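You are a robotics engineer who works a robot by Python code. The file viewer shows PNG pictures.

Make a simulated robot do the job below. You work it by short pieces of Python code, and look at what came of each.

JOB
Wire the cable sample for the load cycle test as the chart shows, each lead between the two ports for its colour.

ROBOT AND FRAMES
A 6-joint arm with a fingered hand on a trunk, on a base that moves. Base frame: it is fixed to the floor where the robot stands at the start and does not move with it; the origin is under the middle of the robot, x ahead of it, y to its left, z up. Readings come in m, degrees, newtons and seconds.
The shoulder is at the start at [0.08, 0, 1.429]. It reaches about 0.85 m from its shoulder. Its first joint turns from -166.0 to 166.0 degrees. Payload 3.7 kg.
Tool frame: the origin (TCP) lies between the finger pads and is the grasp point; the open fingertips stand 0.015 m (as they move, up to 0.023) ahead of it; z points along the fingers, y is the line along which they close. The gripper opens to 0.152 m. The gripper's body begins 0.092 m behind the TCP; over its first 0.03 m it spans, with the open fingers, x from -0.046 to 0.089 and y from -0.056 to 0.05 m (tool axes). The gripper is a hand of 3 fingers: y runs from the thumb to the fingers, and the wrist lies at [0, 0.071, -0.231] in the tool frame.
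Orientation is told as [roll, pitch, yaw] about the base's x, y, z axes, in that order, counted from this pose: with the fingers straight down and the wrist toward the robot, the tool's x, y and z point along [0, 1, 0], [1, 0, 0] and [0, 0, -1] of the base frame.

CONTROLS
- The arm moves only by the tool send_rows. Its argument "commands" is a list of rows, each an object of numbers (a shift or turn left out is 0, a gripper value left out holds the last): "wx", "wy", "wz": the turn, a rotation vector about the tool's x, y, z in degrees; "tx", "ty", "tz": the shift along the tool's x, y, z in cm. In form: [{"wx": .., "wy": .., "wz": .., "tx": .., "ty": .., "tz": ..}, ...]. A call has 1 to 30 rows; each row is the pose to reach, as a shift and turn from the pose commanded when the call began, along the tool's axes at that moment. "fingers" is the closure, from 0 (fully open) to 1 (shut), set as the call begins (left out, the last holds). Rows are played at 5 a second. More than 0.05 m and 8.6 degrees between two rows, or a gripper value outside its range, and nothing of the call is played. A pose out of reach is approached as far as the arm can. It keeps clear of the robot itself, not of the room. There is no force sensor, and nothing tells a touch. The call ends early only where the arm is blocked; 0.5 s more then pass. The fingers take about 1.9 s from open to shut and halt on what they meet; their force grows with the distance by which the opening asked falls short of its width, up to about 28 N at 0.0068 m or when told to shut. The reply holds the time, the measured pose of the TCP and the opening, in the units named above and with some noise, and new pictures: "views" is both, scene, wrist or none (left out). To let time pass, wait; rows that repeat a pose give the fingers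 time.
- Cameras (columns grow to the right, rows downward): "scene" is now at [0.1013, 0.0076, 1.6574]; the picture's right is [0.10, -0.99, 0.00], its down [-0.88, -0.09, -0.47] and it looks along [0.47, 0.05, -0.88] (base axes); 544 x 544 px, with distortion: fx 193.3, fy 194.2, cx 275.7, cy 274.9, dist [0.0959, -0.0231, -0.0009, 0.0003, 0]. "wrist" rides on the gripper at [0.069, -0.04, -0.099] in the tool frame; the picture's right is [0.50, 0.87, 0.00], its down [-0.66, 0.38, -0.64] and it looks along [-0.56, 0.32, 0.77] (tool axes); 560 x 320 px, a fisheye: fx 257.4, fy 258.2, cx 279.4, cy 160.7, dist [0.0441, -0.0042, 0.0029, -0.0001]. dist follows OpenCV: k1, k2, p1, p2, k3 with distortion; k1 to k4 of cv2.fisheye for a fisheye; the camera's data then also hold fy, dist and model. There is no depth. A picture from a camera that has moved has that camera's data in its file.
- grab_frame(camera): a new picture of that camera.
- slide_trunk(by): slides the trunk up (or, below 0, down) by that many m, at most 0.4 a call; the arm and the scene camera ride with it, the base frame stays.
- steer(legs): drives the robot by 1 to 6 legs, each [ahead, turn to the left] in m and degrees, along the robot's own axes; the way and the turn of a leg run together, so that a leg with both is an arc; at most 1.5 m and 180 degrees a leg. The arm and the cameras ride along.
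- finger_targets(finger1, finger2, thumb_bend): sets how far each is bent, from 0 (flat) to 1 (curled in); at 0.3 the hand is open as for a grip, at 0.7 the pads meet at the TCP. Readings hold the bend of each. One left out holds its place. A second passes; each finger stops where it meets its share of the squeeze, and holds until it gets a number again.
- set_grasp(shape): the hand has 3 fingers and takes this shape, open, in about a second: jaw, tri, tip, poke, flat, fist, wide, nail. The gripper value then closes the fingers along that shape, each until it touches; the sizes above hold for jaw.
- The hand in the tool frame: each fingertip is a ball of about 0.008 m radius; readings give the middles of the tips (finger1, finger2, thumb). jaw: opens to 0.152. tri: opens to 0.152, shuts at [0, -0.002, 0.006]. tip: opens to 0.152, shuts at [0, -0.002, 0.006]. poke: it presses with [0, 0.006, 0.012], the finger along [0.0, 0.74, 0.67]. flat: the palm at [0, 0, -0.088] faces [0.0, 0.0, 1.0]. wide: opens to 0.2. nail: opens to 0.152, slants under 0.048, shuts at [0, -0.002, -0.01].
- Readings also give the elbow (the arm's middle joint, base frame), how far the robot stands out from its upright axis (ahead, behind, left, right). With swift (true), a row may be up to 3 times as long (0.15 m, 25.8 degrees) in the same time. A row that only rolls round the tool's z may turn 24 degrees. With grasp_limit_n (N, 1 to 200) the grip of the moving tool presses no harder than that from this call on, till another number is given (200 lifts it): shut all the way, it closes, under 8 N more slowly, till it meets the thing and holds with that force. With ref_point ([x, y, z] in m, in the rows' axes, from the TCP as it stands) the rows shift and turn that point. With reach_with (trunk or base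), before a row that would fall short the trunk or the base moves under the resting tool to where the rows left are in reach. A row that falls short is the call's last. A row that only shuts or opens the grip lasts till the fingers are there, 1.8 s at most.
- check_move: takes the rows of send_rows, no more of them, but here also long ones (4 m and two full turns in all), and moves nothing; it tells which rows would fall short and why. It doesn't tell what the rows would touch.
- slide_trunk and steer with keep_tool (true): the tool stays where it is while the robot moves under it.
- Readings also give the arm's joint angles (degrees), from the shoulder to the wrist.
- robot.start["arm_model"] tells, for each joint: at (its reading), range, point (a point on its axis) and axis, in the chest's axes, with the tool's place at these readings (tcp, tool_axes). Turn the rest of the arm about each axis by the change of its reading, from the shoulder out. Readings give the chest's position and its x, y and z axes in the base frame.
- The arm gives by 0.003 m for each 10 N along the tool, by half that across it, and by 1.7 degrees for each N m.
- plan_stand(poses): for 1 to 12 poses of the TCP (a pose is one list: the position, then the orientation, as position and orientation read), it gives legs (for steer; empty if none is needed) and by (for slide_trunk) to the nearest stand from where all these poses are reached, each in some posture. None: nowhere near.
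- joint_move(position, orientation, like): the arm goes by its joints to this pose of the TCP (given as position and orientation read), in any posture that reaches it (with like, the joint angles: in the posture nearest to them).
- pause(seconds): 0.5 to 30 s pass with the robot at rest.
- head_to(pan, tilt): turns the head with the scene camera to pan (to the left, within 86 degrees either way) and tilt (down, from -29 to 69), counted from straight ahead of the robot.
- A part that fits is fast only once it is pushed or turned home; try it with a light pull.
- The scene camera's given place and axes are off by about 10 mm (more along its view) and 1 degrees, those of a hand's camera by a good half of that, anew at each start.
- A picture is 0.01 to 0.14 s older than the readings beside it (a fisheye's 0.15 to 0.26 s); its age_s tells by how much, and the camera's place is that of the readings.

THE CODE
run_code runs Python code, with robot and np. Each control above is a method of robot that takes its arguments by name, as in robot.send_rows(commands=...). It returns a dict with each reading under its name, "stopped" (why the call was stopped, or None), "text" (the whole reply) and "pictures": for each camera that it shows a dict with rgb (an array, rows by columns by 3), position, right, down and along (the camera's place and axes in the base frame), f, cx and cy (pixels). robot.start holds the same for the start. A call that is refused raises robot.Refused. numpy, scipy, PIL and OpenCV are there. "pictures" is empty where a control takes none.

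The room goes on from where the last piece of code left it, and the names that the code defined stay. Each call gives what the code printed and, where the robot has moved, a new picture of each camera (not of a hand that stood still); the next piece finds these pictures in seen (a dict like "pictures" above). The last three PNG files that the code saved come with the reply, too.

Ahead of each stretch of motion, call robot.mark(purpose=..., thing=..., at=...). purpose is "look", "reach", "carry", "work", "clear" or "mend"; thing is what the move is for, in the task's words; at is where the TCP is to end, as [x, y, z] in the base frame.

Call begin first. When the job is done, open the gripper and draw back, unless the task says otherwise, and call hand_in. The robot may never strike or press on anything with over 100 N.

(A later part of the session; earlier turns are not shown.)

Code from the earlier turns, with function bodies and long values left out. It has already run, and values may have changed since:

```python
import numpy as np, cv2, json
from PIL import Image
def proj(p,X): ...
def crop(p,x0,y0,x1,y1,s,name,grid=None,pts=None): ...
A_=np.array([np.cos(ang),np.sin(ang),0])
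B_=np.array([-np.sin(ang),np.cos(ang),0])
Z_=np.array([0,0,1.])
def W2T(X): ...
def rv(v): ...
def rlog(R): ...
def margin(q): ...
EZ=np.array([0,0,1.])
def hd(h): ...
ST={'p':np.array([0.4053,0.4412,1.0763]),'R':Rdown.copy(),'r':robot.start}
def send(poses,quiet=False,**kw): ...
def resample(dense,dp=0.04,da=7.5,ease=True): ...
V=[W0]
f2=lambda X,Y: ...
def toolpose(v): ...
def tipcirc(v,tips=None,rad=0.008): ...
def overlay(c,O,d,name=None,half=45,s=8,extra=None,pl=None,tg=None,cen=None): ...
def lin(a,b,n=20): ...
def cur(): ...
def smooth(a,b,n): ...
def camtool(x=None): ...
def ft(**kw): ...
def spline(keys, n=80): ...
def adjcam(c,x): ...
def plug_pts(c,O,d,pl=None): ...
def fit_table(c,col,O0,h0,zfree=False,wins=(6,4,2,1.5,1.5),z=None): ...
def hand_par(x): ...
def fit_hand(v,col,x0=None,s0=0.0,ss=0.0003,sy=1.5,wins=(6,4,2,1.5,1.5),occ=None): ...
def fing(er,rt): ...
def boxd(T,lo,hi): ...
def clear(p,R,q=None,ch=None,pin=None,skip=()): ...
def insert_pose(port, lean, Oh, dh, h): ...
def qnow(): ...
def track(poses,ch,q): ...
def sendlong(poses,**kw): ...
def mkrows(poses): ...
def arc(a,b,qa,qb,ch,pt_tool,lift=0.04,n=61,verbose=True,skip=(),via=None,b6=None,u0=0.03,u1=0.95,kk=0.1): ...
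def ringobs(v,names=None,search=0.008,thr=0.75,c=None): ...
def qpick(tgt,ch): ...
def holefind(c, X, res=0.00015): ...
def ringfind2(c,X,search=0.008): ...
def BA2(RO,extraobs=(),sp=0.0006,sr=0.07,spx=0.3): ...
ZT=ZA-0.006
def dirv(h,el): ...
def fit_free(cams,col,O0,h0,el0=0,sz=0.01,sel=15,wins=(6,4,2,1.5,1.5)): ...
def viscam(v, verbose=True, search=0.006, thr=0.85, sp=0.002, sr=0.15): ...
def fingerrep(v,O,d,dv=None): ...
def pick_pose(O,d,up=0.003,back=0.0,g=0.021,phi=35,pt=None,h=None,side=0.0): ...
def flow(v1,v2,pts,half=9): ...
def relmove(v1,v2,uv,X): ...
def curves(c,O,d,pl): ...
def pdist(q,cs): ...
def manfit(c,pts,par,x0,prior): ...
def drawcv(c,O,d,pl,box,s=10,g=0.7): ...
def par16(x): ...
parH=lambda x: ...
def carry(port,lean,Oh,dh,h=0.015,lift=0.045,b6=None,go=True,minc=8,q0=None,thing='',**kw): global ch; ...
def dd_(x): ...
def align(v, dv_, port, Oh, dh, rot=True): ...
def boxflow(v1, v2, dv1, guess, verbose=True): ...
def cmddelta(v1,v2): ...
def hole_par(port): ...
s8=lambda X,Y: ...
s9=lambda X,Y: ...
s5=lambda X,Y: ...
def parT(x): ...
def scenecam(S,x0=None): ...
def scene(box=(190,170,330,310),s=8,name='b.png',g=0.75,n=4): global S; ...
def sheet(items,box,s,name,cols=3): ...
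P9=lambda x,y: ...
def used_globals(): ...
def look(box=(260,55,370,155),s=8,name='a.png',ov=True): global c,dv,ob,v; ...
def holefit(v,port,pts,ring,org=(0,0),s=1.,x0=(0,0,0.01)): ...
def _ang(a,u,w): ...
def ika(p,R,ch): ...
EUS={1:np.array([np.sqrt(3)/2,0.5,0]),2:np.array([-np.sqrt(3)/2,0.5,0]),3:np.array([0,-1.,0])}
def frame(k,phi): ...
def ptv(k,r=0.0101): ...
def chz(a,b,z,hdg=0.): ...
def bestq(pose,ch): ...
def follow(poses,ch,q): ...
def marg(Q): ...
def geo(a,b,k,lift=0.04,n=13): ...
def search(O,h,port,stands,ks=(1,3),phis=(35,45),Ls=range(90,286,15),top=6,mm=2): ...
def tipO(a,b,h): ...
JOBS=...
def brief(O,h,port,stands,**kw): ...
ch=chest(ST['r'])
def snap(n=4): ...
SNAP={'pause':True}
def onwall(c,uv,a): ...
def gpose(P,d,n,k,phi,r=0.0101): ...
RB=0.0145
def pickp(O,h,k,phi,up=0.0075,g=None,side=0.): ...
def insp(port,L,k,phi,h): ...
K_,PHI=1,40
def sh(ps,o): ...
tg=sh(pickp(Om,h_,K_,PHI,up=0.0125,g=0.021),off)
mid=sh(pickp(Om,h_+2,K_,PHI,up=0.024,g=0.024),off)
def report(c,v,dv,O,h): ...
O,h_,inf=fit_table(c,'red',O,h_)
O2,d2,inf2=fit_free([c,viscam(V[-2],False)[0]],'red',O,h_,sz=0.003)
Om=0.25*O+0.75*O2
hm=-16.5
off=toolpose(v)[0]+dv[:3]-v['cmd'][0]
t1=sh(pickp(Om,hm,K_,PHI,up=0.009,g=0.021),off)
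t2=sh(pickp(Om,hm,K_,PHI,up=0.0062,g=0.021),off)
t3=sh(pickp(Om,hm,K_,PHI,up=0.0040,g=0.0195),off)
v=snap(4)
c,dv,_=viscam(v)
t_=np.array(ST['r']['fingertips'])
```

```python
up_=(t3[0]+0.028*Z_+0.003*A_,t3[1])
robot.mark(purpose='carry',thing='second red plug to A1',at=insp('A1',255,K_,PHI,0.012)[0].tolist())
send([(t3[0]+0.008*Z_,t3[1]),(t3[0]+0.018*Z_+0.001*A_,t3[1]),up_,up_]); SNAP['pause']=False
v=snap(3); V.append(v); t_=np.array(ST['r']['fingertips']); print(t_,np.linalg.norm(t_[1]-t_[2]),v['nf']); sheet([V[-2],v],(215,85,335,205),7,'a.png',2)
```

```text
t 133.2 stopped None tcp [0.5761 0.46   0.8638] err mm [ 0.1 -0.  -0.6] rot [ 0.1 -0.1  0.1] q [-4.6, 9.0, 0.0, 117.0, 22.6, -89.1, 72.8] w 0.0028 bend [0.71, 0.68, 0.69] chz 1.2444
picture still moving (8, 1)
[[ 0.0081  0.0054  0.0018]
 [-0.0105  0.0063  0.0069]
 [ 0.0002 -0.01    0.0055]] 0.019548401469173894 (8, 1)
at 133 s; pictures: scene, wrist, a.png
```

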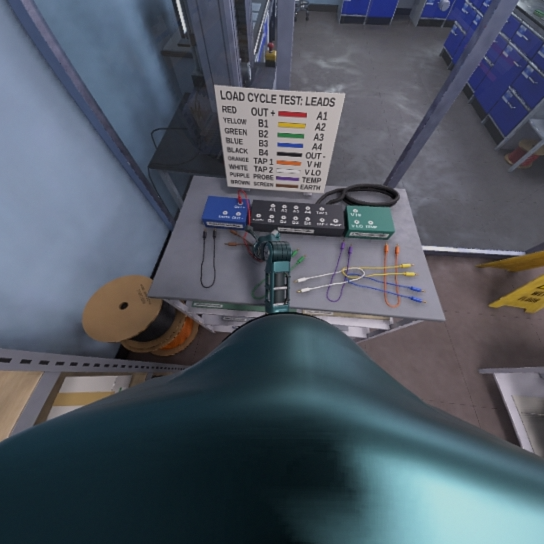

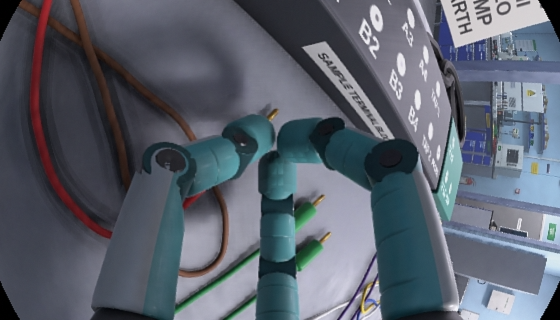

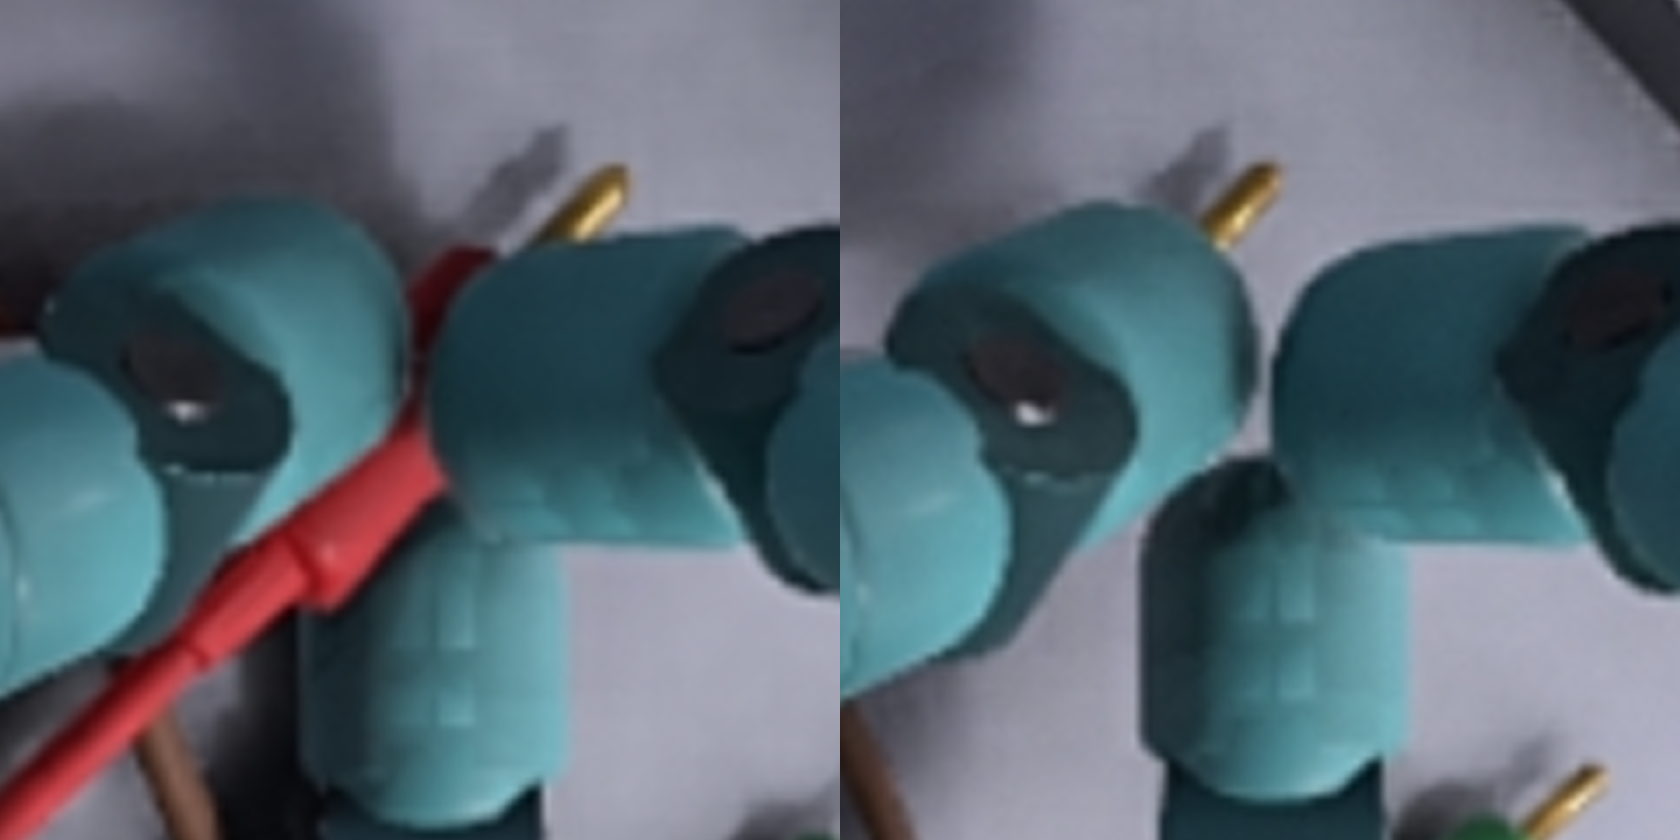

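```python
SNAP['pause']=True
for phi in (60,70,90):
    tg=gpose(Om-0.03*hd(hm)+0.040*Z_,hd(hm),Z_,1,phi,RB); print(phi,bestq(tg,ch),bestq(pickp(Om,hm,1,phi),ch))
```

```text
60 (array([  -1.524 ,   22.5745,    0.    ,  110.1945,   32.2082, -111.1481,   86.4218]), np.float64(3.851903146607384)) (array([  -1.1588,   20.4499,    0.    ,  104.3861,   31.0185, -104.5384,   81.8006]), np.float64(10.46160339040948))
70 (array([   0.2164,   29.0599,    0.    ,  101.2112,   37.5834, -116.572 ,   91.4189]), np.float64(-1.5719866032960539)) (array([   0.5165,   27.1891,    0.    ,   95.4377,   35.6838, -110.5779,   86.2325]), np.float64(4.422069389926108))
90 (array([   2.9314,   41.7505,    0.    ,   76.2614,   46.21  , -121.4112,   97.3812]), np.float64(-6.4112058474412805)) (array([   3.1417,   41.154 ,    0.    ,   69.0504,   43.2088, -115.9919,   90.9648]), np.float64(-0.991933868009724))
at 133 s; pictures: none, as the robot has not moved
```

```python
tg=gpose(Om-0.028*hd(hm)+0.040*Z_,hd(hm),Z_,1,60,RB)
robot.mark(purpose='mend',thing='second red plug',at=tg[0].tolist())
send(resample(lin(cur(),tg),dp=0.02,da=7)+[tg],grasp_limit_n=5)
r=robot.set_grasp(shape='nail'); ST['r']=r; print(r['fingertips'],r['bend'],r['grip_width'])
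send([cur()],fingers=0.78); print(ST['r']['fingertips']); v=snap(5); V.append(v); crop(v,100,40,460,300,4,'a.png',20,pts=tipcirc(v));
```

```text
t 134.3 stopped None tcp [0.57   0.4613 0.8758] err mm [ 0.5 -0.2 -1.6] rot [-0.   0.1  0.1] q [-1.2, 22.5, 0.0, 110.0, 32.2, -111.1, 86.0] w 0.0028 bend [0.71, 0.68, 0.69] chz 1.2444
[[0.0712, 0.0407, 0.0066], [-0.0712, 0.041, 0.0069], [0.0006, -0.0835, 0.0068]] [0.31, 0.31, 0.32] 0.1429
t 138.2 stopped None tcp [0.57   0.4615 0.876 ] err mm [ 0.5  0.1 -1.4] rot [-0.  -0.   0.1] q [-1.3, 22.5, 0.0, 110.0, 32.2, -111.1, 86.0] w 0.0338 bend [0.67, 0.66, 0.53] chz 1.2444
[[0.0211, 0.0118, -0.0096], [-0.022, 0.0126, -0.01], [0.0009, -0.0248, -0.0098]]
at 138 s; pictures: scene, wrist, a.png
```

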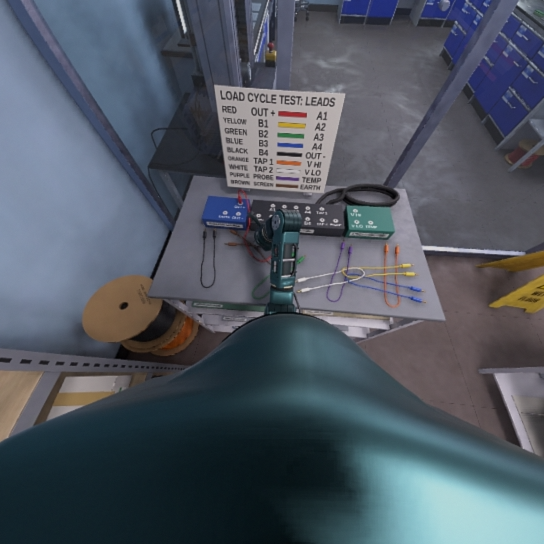

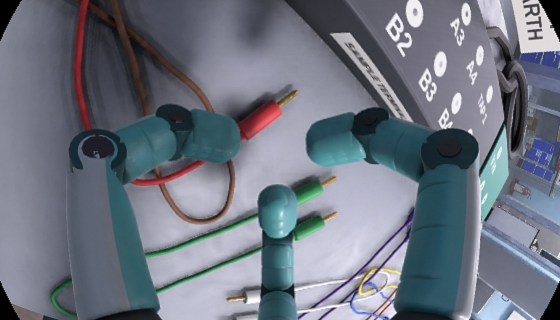

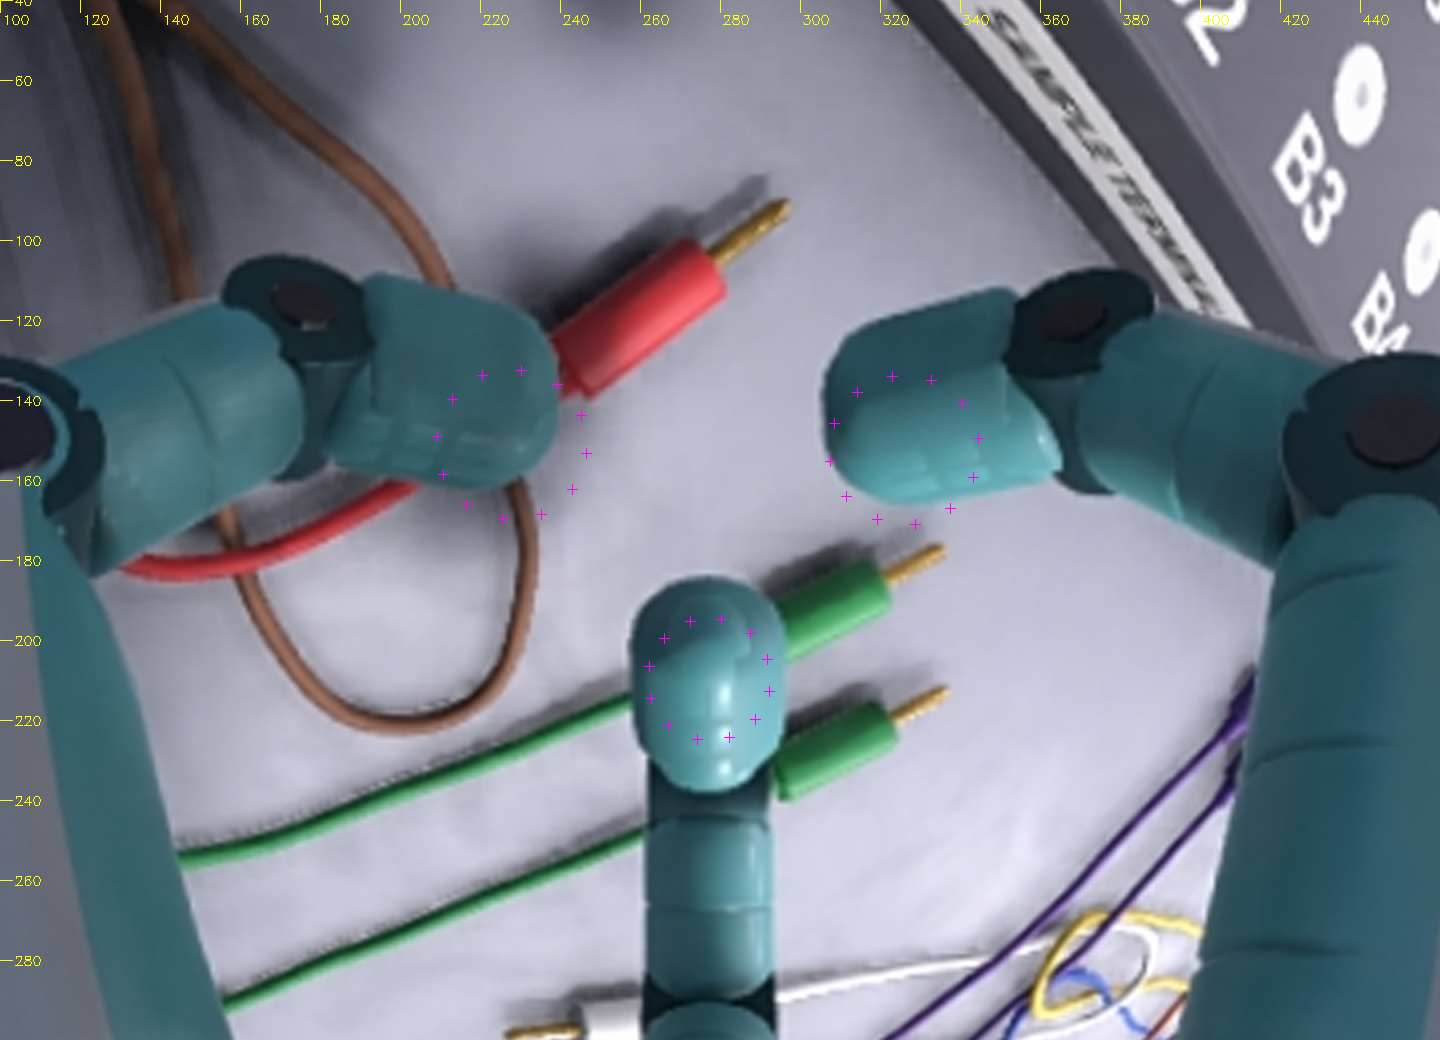

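```python
def sideview(v,k=1,off=0.,res=0.00012,u0=-0.01,u1=0.075,z0=-0.045,z1=0.028):
    ct=camtool(); ct['rgb']=v['rgb']; e=EUS[k]; s=np.cross(e,EZ); s=s*np.sign(s@ct['position'])
    U,Zg=np.meshgrid(np.arange(u0,u1,res),np.arange(z0,z1,res)); X=U.reshape(-1,1)*e+Zg.reshape(-1,1)*EZ+off*s; uv=proj(ct,X)
    o=np.ascontiguousarray(cv2.remap(v['rgb'],uv[:,0].reshape(U.shape).astype(np.float32),uv[:,1].reshape(U.shape).astype(np.float32),cv2.INTER_CUBIC))
    for u in np.arange(0,u1,0.01):
        for z in np.arange(-0.04,z1,0.01): cv2.circle(o,(int((u-u0)/res),int((z-z0)/res)),2,(255,255,0) if abs(z)>1e-6 else (255,0,0),-1)
    t=np.array(v['r']['fingertips'][k-1]); cv2.circle(o,(int((t@e-u0)/res),int((t[2]-z0)/res)),int(0.008/res),(255,0,255),1); return o
Image.fromarray(np.vstack([np.hstack([sideview(w,1,o_) for w in (V[-6],V[-1])]) for o_ in (0,0.010)])).save('a.png'); print(V[-6]['r']['fingertips'])
```

```text
[[0.0165, 0.0095, 0.0059], [-0.0182, 0.01, 0.0058], [0.0, -0.0213, 0.0064]]
at 138 s; pictures: a.png
```

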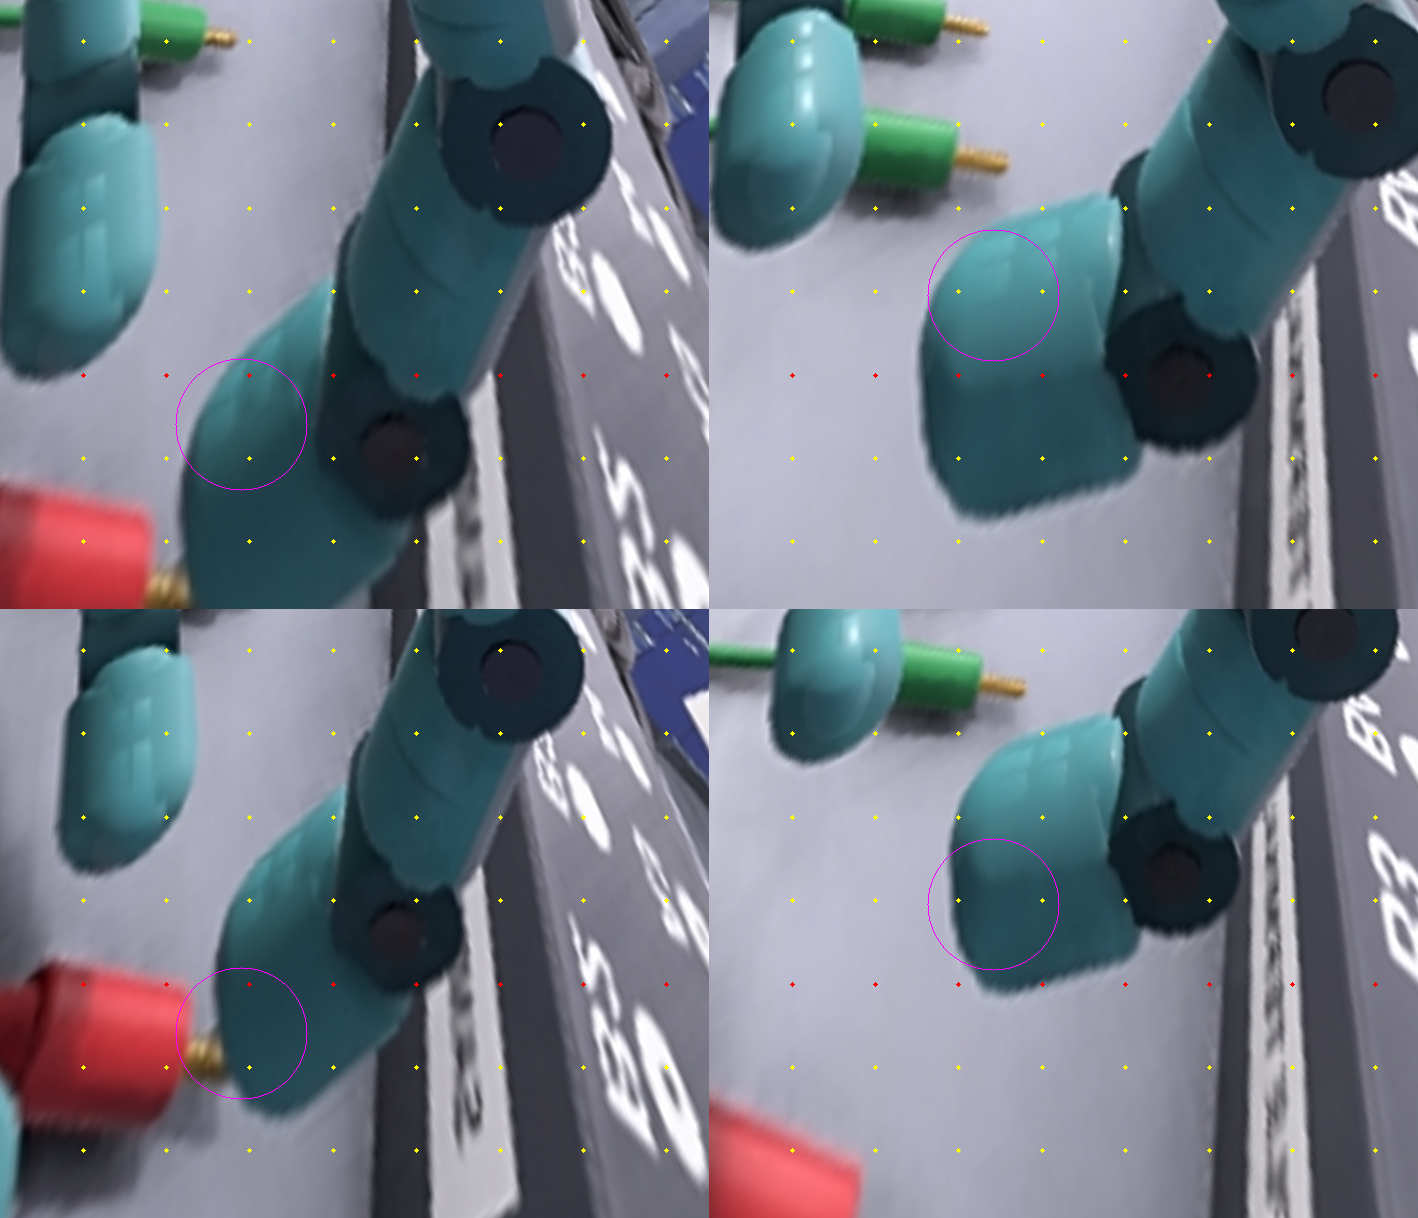

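```python
def search(O,h,port,stands,ks=(1,3),phis=(62,),Ls=range(90,286,15),mm=2,phi2=42):
    res=[]
    for st in stands:
        c_=chz(*st)
        for k in ks:
            for phi in phis:
                a=pickp(O,h,k,phi); qs=[q for q in ika(*a,c_) if margin(q)>mm]
                if not qs: continue
                for L in Ls:
                    b=insp(port,L,k,phi,0.012); tail=[insp(port,L,k,phi,-0.002),insp(port,L,k,(phi+phi2)/2,-0.006),insp(port,L,k,phi2,-0.011),insp(port,L,k,phi2,0.006)]
                    if bestq(b,c_)[1]<mm or bestq(tail[-1],c_)[1]<mm: continue
                    for q in qs:
                        Q=follow(geo(a,b,k,0.03)+tail,c_,q)
                        if Q is None: continue
                        m=marg(Q); dq=np.abs(np.diff(Q,axis=0))
                        if m>mm and dq.max()<45: res.append((round(float(np.degrees(np.linalg.norm(rlog(b[1]@a[1].T))))),st,k,phi,L,round(float(m)),int(dq.sum(0).max()),Q[0].round().astype(int).tolist(),Q[12].round().astype(int).tolist(),Q[-1].round().astype(int).tolist()))
    res.sort(key=lambda r:(r[0],-r[5])); return res
sts=[(0.011,0.419,z) for z in (1.245,1.29,1.33)]
for r_ in search(Om,hm,'A1',sts,ks=(1,),phis=(55,62),Ls=range(225,286,5)): print(r_)
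JOBS=[('brown',tipO(0.565,0.67,90),90,'SCREEN'),('brown',tipO(0.64,0.65,55),55,'EARTH')]+JOBS[4:]
for col,O_,h__,port in JOBS:
    rr=search(O_,h__,port,[(0.011,0.419,z) for z in (1.15,1.245,1.30,1.36)],Ls=range(90,291,10)); print(col,h__,port,len(rr))
    for k in (1,3):
        for r_ in [x for x in rr if x[2]==k][:2]: print('    ',r_)
```

```text
(122, (0.011, 0.419, 1.245), 1, 55, 250, 10, 91, [-2, 17, 0, 108, 29, -101, 79], [13, 49, 0, 44, 74, -50, 149], [10, 50, 0, 50, 53, -53, 161])
(122, (0.011, 0.419, 1.245), 1, 62, 250, 6, 99, [-1, 22, 0, 103, 32, -106, 83], [14, 50, 0, 35, 88, -50, 138], [10, 50, 0, 50, 53, -53, 161])
(125, (0.011, 0.419, 1.29), 1, 55, 245, 12, 100, [-2, 14, 0, 102, 28, -93, 75], [12, 45, 0, 42, 78, -43, 143], [9, 46, 0, 49, 53, -45, 160])
(125, (0.011, 0.419, 1.29), 1, 62, 245, 12, 123, [-1, 19, 0, 97, 31, -98, 78], [13, 47, 0, 32, 95, -44, 129], [9, 46, 0, 49, 53, -45, 160])
(125, (0.011, 0.419, 1.245), 1, 55, 245, 2, 98, [-2, 17, 0, 108, 29, -101, 79], [12, 44, 0, 54, 67, -46, 158], [9, 47, 0, 58, 47, -51, 170])
(125, (0.011, 0.419, 1.245), 1, 62, 245, 2, 97, [-1, 22, 0, 103, 32, -106, 83], [13, 44, 0, 49, 81, -44, 148], [9, 47, 0, 58, 47, -51, 170])
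(128, (0.011, 0.419, 1.33), 1, 55, 240, 13, 112, [-2, 12, 0, 95, 28, -85, 71], [10, 43, 0, 39, 85, -36, 135], [7, 43, 0, 47, 54, -37, 159])
(128, (0.011, 0.419, 1.29), 1, 55, 240, 2, 106, [-2, 14, 0, 102, 28, -93, 75], [10, 40, 0, 52, 70, -38, 153], [7, 42, 0, 57, 45, -43, 170])
(128, (0.011, 0.419, 1.29), 1, 62, 240, 2, 110, [-1, 19, 0, 97, 31, -98, 78], [12, 40, 0, 46, 88, -38, 139], [7, 42, 0, 57, 45, -43, 170])
brown 90 SCREEN 15
     (97, (0.011, 0.419, 1.3), 3, 62, 130, 8, 109, [-5, 32, 0, 61, 68, -86, 95], [-29, 52, 0, 40, -22, -88, 79], [-22, 58, 0, 38, -2, -95, 72])
     (100, (0.011, 0.419, 1.36), 3, 62, 140, 16, 109, [-5, 36, 0, 41, 69, -80, 79], [-28, 44, 0, 43, -21, -79, 70], [-21, 53, 0, 36, -2, -88, 61])
brown 55 EARTH 23
     (123, (0.011, 0.419, 1.15), 3, 62, 150, 6, 85, [-8, 31, 0, 97, 45, -75, 143], [-39, 61, 0, 53, -21, -105, 61], [-33, 74, 0, 34, -2, -108, 62])
     (129, (0.011, 0.419, 1.3), 3, 62, 160, 15, 90, [-8, 24, 0, 76, 55, -56, 119], [-37, 48, 0, 49, -18, -85, 57], [-31, 62, 0, 28, -2, -89, 51])
black 0 OUT- 22
     (120, (0.011, 0.419, 1.245), 1, 62, 270, 15, 97, [-30, 39, 0, 72, 26, -88, 86], [3, 50, 0, 36, 87, -58, 138], [-2, 49, 0, 54, 57, -61, 157])
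     (126, (0.011, 0.419, 1.3), 1, 62, 260, 11, 108, [-30, 37, 0, 63, 27, -79, 81], [1, 40, 0, 44, 89, -47, 136], [-3, 40, 0, 59, 52, -50, 161])
     (126, (0.011, 0.419, 1.245), 3, 62, 260, 18, 89, [-43, 29, 0, 78, -48, -58, -130], [-3, 58, 0, 39, 21, -92, -75], [-9, 67, 0, 30, 2, -96, -70])
     (126, (0.011, 0.419, 1.15), 3, 62, 260, 4, 85, [-43, 35, 0, 90, -42, -70, -144], [-3, 62, 0, 51, 22, -107, -69], [-9, 72, 0, 40, 2, -111, -70])
black 0 B4 19
     (132, (0.011, 0.419, 1.245), 1, 62, 250, 19, 106, [-34, 43, 0, 64, 25, -83, 88], [31, 52, 0, 32, 88, -66, 135], [27, 48, 0, 55, 61, -68, 153])
     (132, (0.011, 0.419, 1.15), 1, 62, 250, 5, 77, [-34, 48, 0, 74, 25, -97, 94], [31, 51, 0, 56, 79, -69, 159], [27, 53, 0, 65, 57, -76, 167])
     (139, (0.011, 0.419, 1.245), 3, 62, 240, 12, 94, [-46, 35, 0, 69, -53, -57, -123], [25, 57, 0, 42, 22, -96, -82], [18, 61, 0, 42, 2, -103, -78])
     (145, (0.011, 0.419, 1.3), 3, 62, 230, 15, 100, [-46, 35, 0, 56, -60, -51, -111], [24, 47, 0, 51, 21, -91, -73], [18, 54, 0, 47, 2, -100, -67])
green -40 B2 23
     (104, (0.011, 0.419, 1.245), 1, 62, 260, 7, 112, [4, 17, 0, 110, 25, -101, 98], [22, 50, 0, 35, 87, -67, 137], [17, 47, 0, 57, 61, -69, 153])
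     (109, (0.011, 0.419, 1.3), 1, 62, 250, 16, 101, [4, 13, 0, 103, 24, -91, 93], [21, 40, 0, 45, 88, -57, 136], [16, 38, 0, 62, 57, -58, 156])
     (109, (0.011, 0.419, 1.3), 3, 62, 250, 12, 107, [-14, 7, 0, 100, -55, -66, -122], [16, 57, 0, 29, 22, -85, -87], [9, 59, 0, 36, 2, -94, -79])
     (109, (0.011, 0.419, 1.245), 3, 62, 250, 4, 93, [-14, 10, 0, 109, -52, -73, -132], [16, 55, 0, 45, 22, -98, -82], [9, 60, 0, 46, 2, -105, -78])
green -40 A3 19
     (114, (0.011, 0.419, 1.245), 1, 62, 240, 6, 99, [10, 14, 0, 115, 27, -105, 94], [22, 48, 0, 41, 85, -48, 142], [18, 49, 0, 53, 51, -52, 164])
     (126, (0.011, 0.419, 1.245), 3, 62, 220, 6, 93, [-9, 5, 0, 115, -48, -71, -136], [16, 50, 0, 55, 18, -93, -53], [10, 65, 0, 34, 2, -98, -50])
     (132, (0.011, 0.419, 1.3), 3, 62, 210, 14, 94, [-9, 2, 0, 106, -52, -63, -126], [14, 43, 0, 58, 15, -85, -43], [9, 59, 0, 36, 1, -93, -39])
white 105 TAP2 0
white 105 VLO 0
purple -8 PROBE 21
     (147, (0.011, 0.419, 1.3), 1, 62, 220, 6, 145, [34, 41, 0, 55, 34, -105, 32], [37, 37, 0, 50, 87, -43, 140], [33, 38, 0, 63, 49, -48, 166])
     (158, (0.011, 0.419, 1.36), 1, 62, 140, 5, 146, [34, 45, 0, 35, 32, -91, 23], [0, 36, 0, 39, -90, -73, -25], [3, 39, 0, 49, -69, -74, -55])
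     (131, (0.011, 0.419, 1.15), 3, 62, 100, 6, 91, [32, 27, 0, 105, 24, -67, 161], [2, 64, 0, 48, -22, -106, 71], [8, 73, 0, 37, -2, -109, 71])
     (137, (0.011, 0.419, 1.3), 3, 62, 110, 23, 87, [32, 19, 0, 84, 34, -42, 144], [2, 50, 0, 45, -20, -86, 67], [9, 60, 0, 33, -2, -92, 61])
purple -8 TEMP 12
     (164, (0.011, 0.419, 1.36), 1, 62, 150, 8, 177, [37, 46, 0, 32, 31, -92, 19], [21, 36, 0, 39, -100, -44, -22], [21, 41, 0, 44, -66, -46, -65])
     (172, (0.011, 0.419, 1.36), 1, 62, 160, 8, 198, [37, 46, 0, 32, 31, -92, 19], [26, 32, 0, 46, -103, -29, -23], [25, 38, 0, 50, -56, -36, -79])
     (144, (0.011, 0.419, 1.15), 3, 62, 120, 9, 122, [36, 27, 0, 104, 28, -69, 158], [19, 57, 0, 63, -15, -103, 36], [23, 77, 0, 28, -1, -103, 37])
     (151, (0.011, 0.419, 1.245), 3, 62, 130, 19, 122, [36, 21, 0, 93, 33, -53, 147], [22, 47, 0, 63, -10, -90, 27], [25, 67, 0, 30, -1, -95, 25])
orange -8 TAP1 9
     (151, (0.011, 0.419, 1.15), 3, 62, 130, 8, 95, [48, 45, 0, 69, 43, -61, 138], [0, 57, 0, 63, -17, -104, 43], [5, 74, 0, 35, -1, -107, 44])
     (158, (0.011, 0.419, 1.245), 3, 62, 140, 15, 94, [48, 42, 0, 54, 53, -48, 121], [2, 46, 0, 64, -13, -93, 35], [7, 63, 0, 38, -1, -100, 33])
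orange -8 VHI 0
yellow -85 B1 7
     (90, (0.011, 0.419, 1.15), 1, 62, 270, 9, 83, [46, 52, 0, 65, 22, -91, 97], [17, 57, 0, 43, 83, -74, 151], [13, 57, 0, 57, 61, -79, 160])
     (91, (0.011, 0.419, 1.245), 1, 62, 260, 13, 91, [46, 48, 0, 54, 23, -76, 90], [17, 44, 0, 48, 84, -63, 144], [12, 44, 0, 63, 57, -67, 159])
     (93, (0.011, 0.419, 1.3), 3, 62, 250, 9, 109, [34, 44, 0, 38, -68, -52, -98], [11, 52, 0, 41, 22, -89, -80], [4, 56, 0, 41, 2, -97, -74])
     (95, (0.011, 0.419, 1.3), 3, 62, 240, 7, 107, [34, 44, 0, 38, -68, -52, -98], [10, 43, 0, 59, 21, -94, -67], [3, 51, 0, 53, 2, -103, -63])
yellow -85 A2 12
     (93, (0.011, 0.419, 1.15), 1, 62, 250, 3, 87, [49, 48, 0, 75, 24, -97, 96], [19, 53, 0, 49, 76, -57, 159], [15, 57, 0, 56, 50, -64, 169])
     (95, (0.011, 0.419, 1.3), 1, 62, 240, 12, 143, [49, 41, 0, 55, 25, -73, 85], [17, 46, 0, 31, 97, -43, 127], [13, 45, 0, 50, 53, -44, 160])
     (102, (0.011, 0.419, 1.245), 3, 62, 220, 3, 86, [37, 35, 0, 68, -54, -59, -122], [11, 48, 0, 61, 17, -94, -47], [5, 62, 0, 41, 1, -101, -45])
     (107, (0.011, 0.419, 1.3), 3, 62, 210, 8, 91, [37, 35, 0, 56, -61, -52, -109], [8, 41, 0, 63, 13, -86, -37], [4, 56, 0, 41, 1, -96, -34])
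blue -98 B3 15
     (90, (0.011, 0.419, 1.15), 1, 62, 260, 4, 85, [52, 43, 0, 85, 20, -99, 106], [26, 55, 0, 45, 82, -74, 153], [22, 56, 0, 59, 60, -79, 161])
     (91, (0.011, 0.419, 1.245), 1, 62, 250, 12, 94, [52, 37, 0, 76, 20, -84, 100], [26, 43, 0, 50, 83, -62, 146], [22, 43, 0, 65, 57, -66, 160])
     (92, (0.011, 0.419, 1.3), 3, 62, 240, 5, 105, [39, 33, 0, 60, -64, -63, -105], [20, 50, 0, 44, 22, -90, -79], [13, 55, 0, 43, 2, -98, -73])
     (94, (0.011, 0.419, 1.36), 3, 62, 230, 13, 113, [39, 37, 0, 39, -73, -57, -87], [19, 43, 0, 46, 21, -81, -71], [13, 50, 0, 42, 2, -91, -63])
blue -98 A4 4
     (105, (0.011, 0.419, 1.3), 3, 62, 200, 4, 91, [42, 26, 0, 73, -60, -62, -113], [16, 42, 0, 62, 13, -85, -35], [12, 58, 0, 37, 1, -94, -32])
     (110, (0.011, 0.419, 1.3), 3, 62, 190, 2, 100, [42, 26, 0, 73, -60, -62, -113], [13, 38, 0, 68, 8, -86, -22], [10, 55, 0, 44, 1, -97, -20])
at 138 s; pictures: none, as the robot has not moved
```

```python
PHI=62; c,dv,_=viscam(v); O,h_,inf=fit_table(c,'red',Om-0.002*B_,-20,z=0.825); print(W2T(O),h_,inf['n'],inf['rms']); O2,d2,inf2=fit_free([c],'red',O,h_,sz=0.003)
ZA=0.825
off=toolpose(v)[0]+dv[:3]-v['cmd'][0]
robot.mark(purpose='mend',thing='second red plug',at=pickp(O,h_,K_,PHI,g=0.019)[0].tolist())
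r=robot.set_grasp(shape='jaw'); ST['r']=r
tg=sh(pickp(O,h_,K_,PHI,up=0.0125,g=0.019),off); hv=sh(pickp(O,h_,K_,PHI,up=0.034,g=0.022),off)
send(smooth(cur(),hv,7)+smooth(hv,tg,4)+[tg,tg],fingers=0.85,grasp_limit_n=200); v=snap(6); V.append(v); c,dv,_=viscam(v); print(ST['r']['fingertips'],v['nf'])
O,h_,inf=fit_table(c,'red',O,h_,z=ZA); print(W2T(O),h_,inf['n'],inf['rms']); O2,d2,inf2=fit_free([c,viscam(V[-2],False)[0]],'red',O,h_,sz=0.003); report(c,v,dv,O,h_)
overlay(c,O,hd(h_),'a.png',half=60,s=7,tg=inf['tg'][0]);
```

```text
ports ['B2', 'B3', 'B4', 'A3', 'A4', 'TAP1'] dv [0.2 1.1 2.5] [ 0.04 -0.   -0.12] res 0.432 actual-cmd [0.4 0.9 1.6]
[0.5957 0.452  0.825 ] -19.071815368705643 55 0.18415013027594557
fit [0.5954 0.453  0.8269] h,el [-18.9   0.5] sd [0.1 0.4 0.8 0.6 1.3] 55 0.32
t 142.0 stopped None tcp [0.5789 0.4556 0.8432] err mm [-0.9 -0.9 -0.4] rot [-0.  -0.1 -0. ] q [-0.6, 22.1, 0.0, 102.9, 31.0, -105.1, 84.6] w 0.0221 bend [0.64, 0.64, 0.64] chz 1.2444
ports ['B3', 'B4', 'TAP2', 'PROBE', 'A4', 'TAP1'] dv [ 1.3 -0.6  1.4] [0.   0.01 0.  ] res 0.198 actual-cmd [ 1.1 -1.1  1. ]
[[0.0171, 0.0099, 0.0069], [-0.0161, 0.0086, 0.0059], [-0.0007, -0.0203, 0.0063]] (6, 6)
[0.5963 0.4511 0.825 ] -16.80101125757701 36 0.4717313451665602
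fit [0.5956 0.4538 0.8289] h,el [-21.5  -5.8] sd [0.1 0.3 0.5 0.5 0.9] 85 0.49
tip centres (g,side,height): [(np.float64(-8.6), np.float64(-1.4), np.float64(25.4)), (np.float64(21.6), np.float64(-17.6), np.float64(10.8)), (np.float64(20.9), np.float64(19.0), np.float64(9.9))]
at 142 s; pictures: scene, wrist, a.png
```

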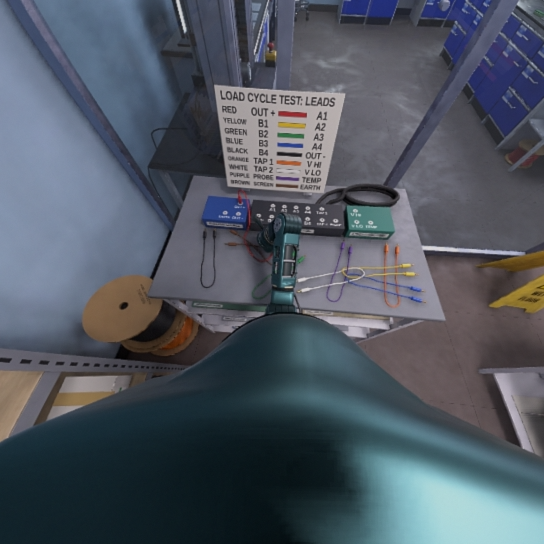

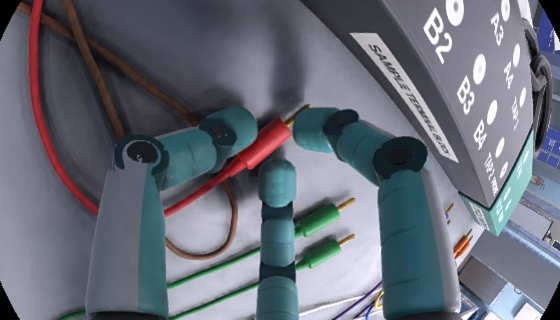

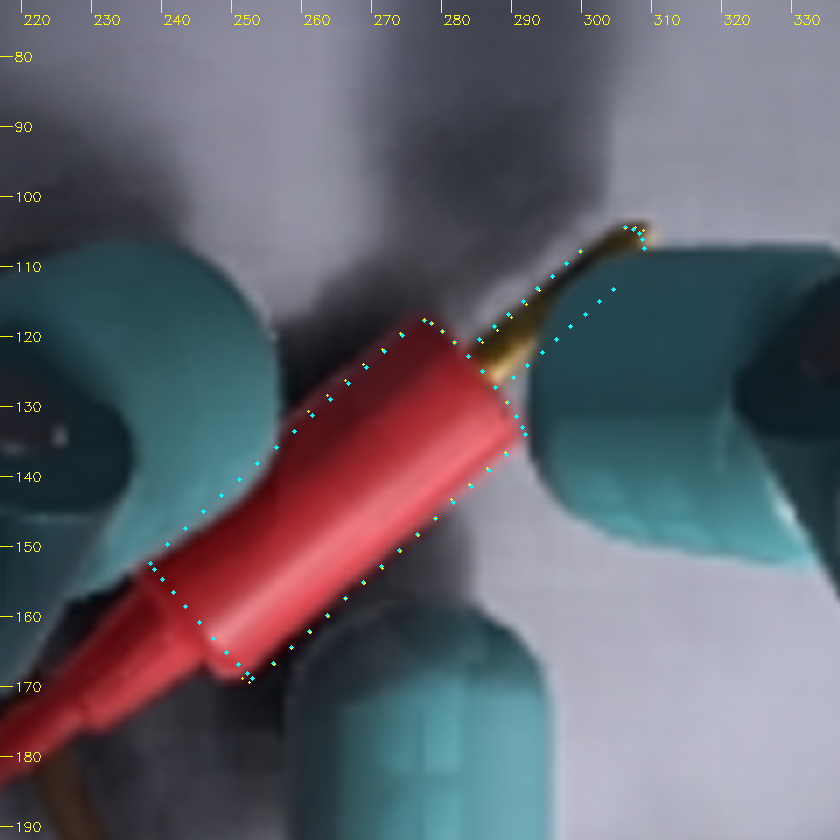

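```python
p_,R_=cur(); t2=(p_-0.0065*Z_+0.001*hd(h_),R_)
robot.mark(purpose='reach',thing='second red plug',at=t2[0].tolist())
send([(p_-0.004*Z_+0.001*hd(h_),R_),t2,t2,t2],grasp_limit_n=18); va=snap(4); V.append(va); ca,dva,_=viscam(va); report(ca,va,dva,O,h_); print(va['r']['fingertips'])
ft(finger2=0.70,thumb_bend=0.70)
v=snap(4); V.append(v); c,dv,_=viscam(v); t_=np.array(ST['r']['fingertips']); print(t_,np.linalg.norm(t_[1]-t_[2]),v['nf']); report(c,v,dv,O,h_)
sheet([va,v],(215,85,335,205),7,'a.png',2)
```

```text
t 143.3 stopped None tcp [0.5808 0.4565 0.8407] err mm [0.  0.3 3.6] rot [ 0.2 -0.5  0.1] q [-0.6, 21.9, 0.0, 102.2, 31.2, -104.1, 84.1] w 0.0213 bend [0.64, 0.65, 0.64] chz 1.2441
ports ['B3', 'B4', 'TAP2', 'PROBE', 'VLO', 'A4', 'TAP1'] dv [1.2 0.9 1.2] [ 0.02 -0.04 -0.  ] res 0.105 actual-cmd [1.  0.1 5.3]
tip centres (g,side,height): [(np.float64(-9.2), np.float64(-0.2), np.float64(23.3)), (np.float64(20.9), np.float64(-16.4), np.float64(8.5)), (np.float64(18.7), np.float64(18.3), np.float64(8.8))]
[[0.0171, 0.0099, 0.0069], [-0.0161, 0.0086, 0.0059], [0.0, -0.0177, 0.0063]]
t 145.1 stopped None tcp [0.5804 0.4559 0.84  ] err mm [-0.3 -0.2  2.9] rot [ 0.1 -0.6 -0.1] q [-0.6, 22.0, 0.0, 102.3, 31.0, -104.2, 84.1] w 0.0139 bend [0.64, 0.65, 0.69] chz 1.2441
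tips r,z [(0.0198, 0.0069), (0.0161, 0.0081), (0.0147, 0.0078)]
ports ['B3', 'B4', 'TAP2', 'PROBE', 'A4', 'TAP1'] dv [1.9 0.1 0.2] [-0.01  0.01  0.05] res 0.081 actual-cmd [ 1.3 -0.3  6.3]
[[ 0.0171  0.0099  0.0069]
 [-0.0139  0.0081  0.0081]
 [ 0.0002 -0.0147  0.0078]] 0.02680932673529867 (5, 4)
tip centres (g,side,height): [(np.float64(-9.6), np.float64(-0.6), np.float64(24.4)), (np.float64(17.9), np.float64(-15.4), np.float64(8.4)), (np.float64(16.1), np.float64(15.4), np.float64(9.2))]
at 146 s; pictures: scene, wrist, a.png
```

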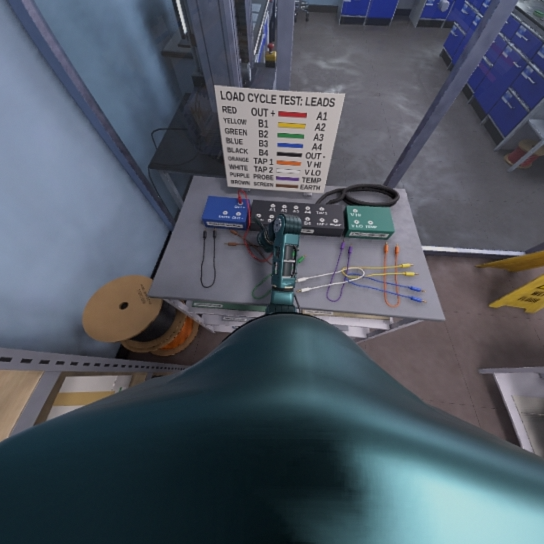

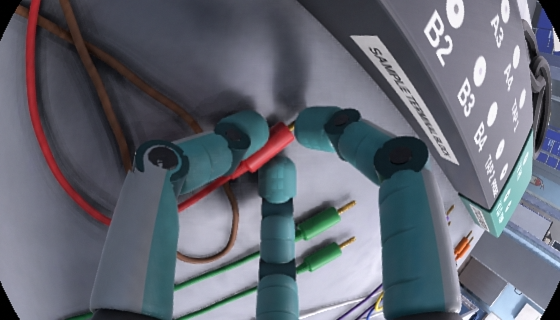

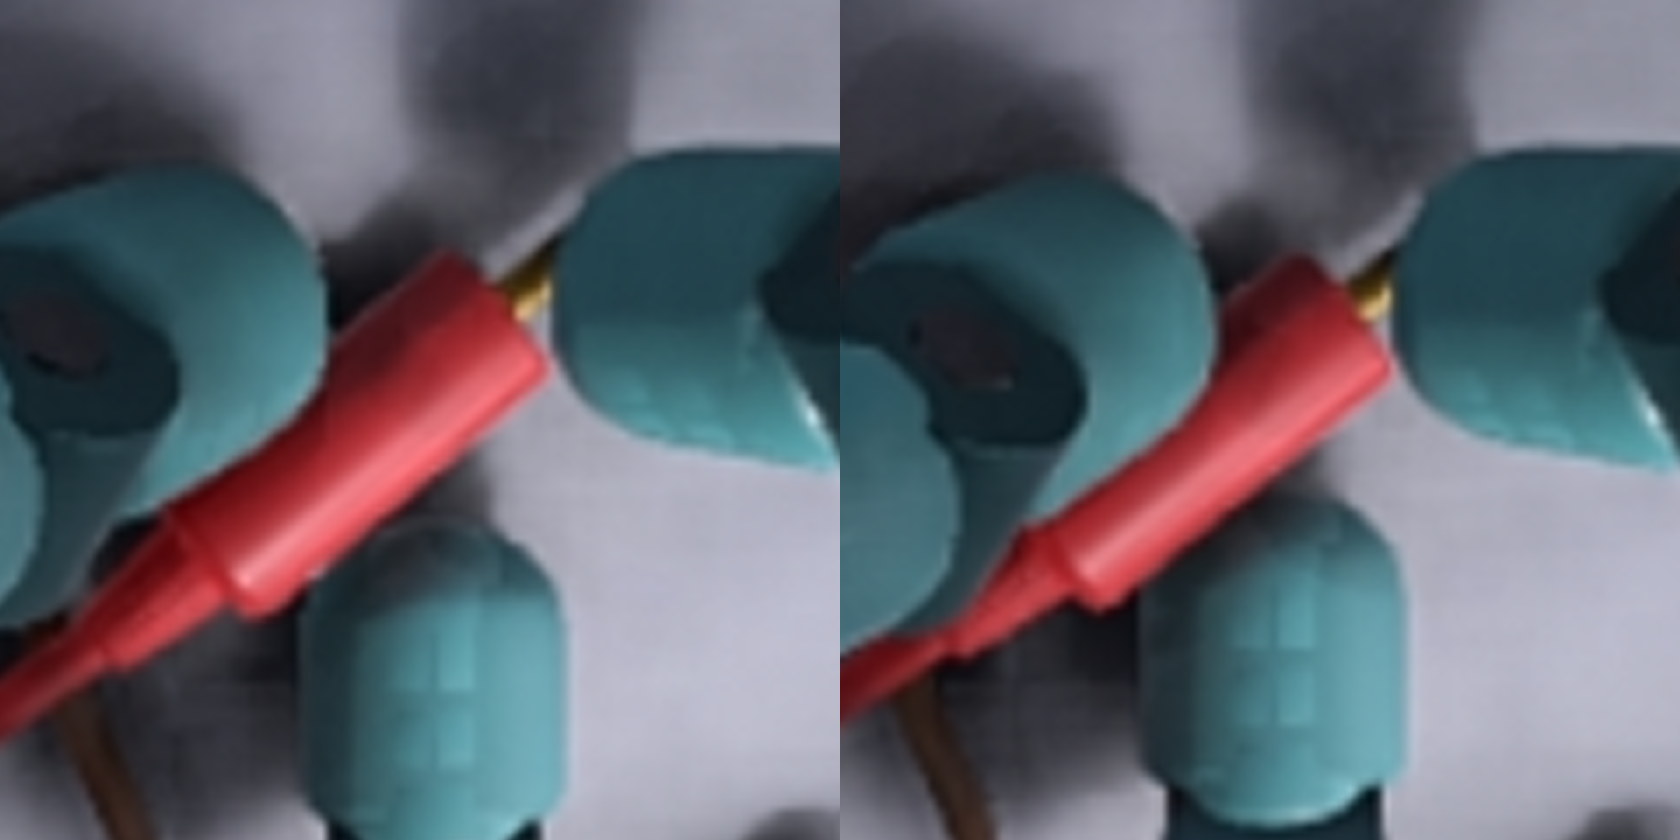

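```python
robot.mark(purpose='carry',thing='second red plug to A1',at=insp('A1',252,K_,PHI,0.012)[0].tolist())
send([(t2[0]+z*Z_,t2[1]) for z in (0.003,0.006,0.011,0.018,0.024,0.024,0.024)]); SNAP['pause']=False
v=snap(2); V.append(v); t_=np.array(ST['r']['fingertips']); print(t_,np.linalg.norm(t_[1]-t_[2]),v['nf']); sheet([V[-2],v],(215,85,335,205),7,'a.png',2)
```

```text
t 147.0 stopped None tcp [0.5809 0.4571 0.8575] err mm [ 0.2  1.  -3.6] rot [ 0.1 -0.1  0.1] q [-0.7, 23.6, 0.0, 104.3, 31.5, -107.6, 86.3] w 0.0134 bend [0.64, 0.62, 0.7] chz 1.2438
[[ 0.0171  0.0099  0.0069]
 [-0.0193  0.0111  0.0091]
 [ 0.0004 -0.0139  0.01  ]] 0.03184179643173419 (2, 2)
at 147 s; pictures: scene, wrist, a.png
```

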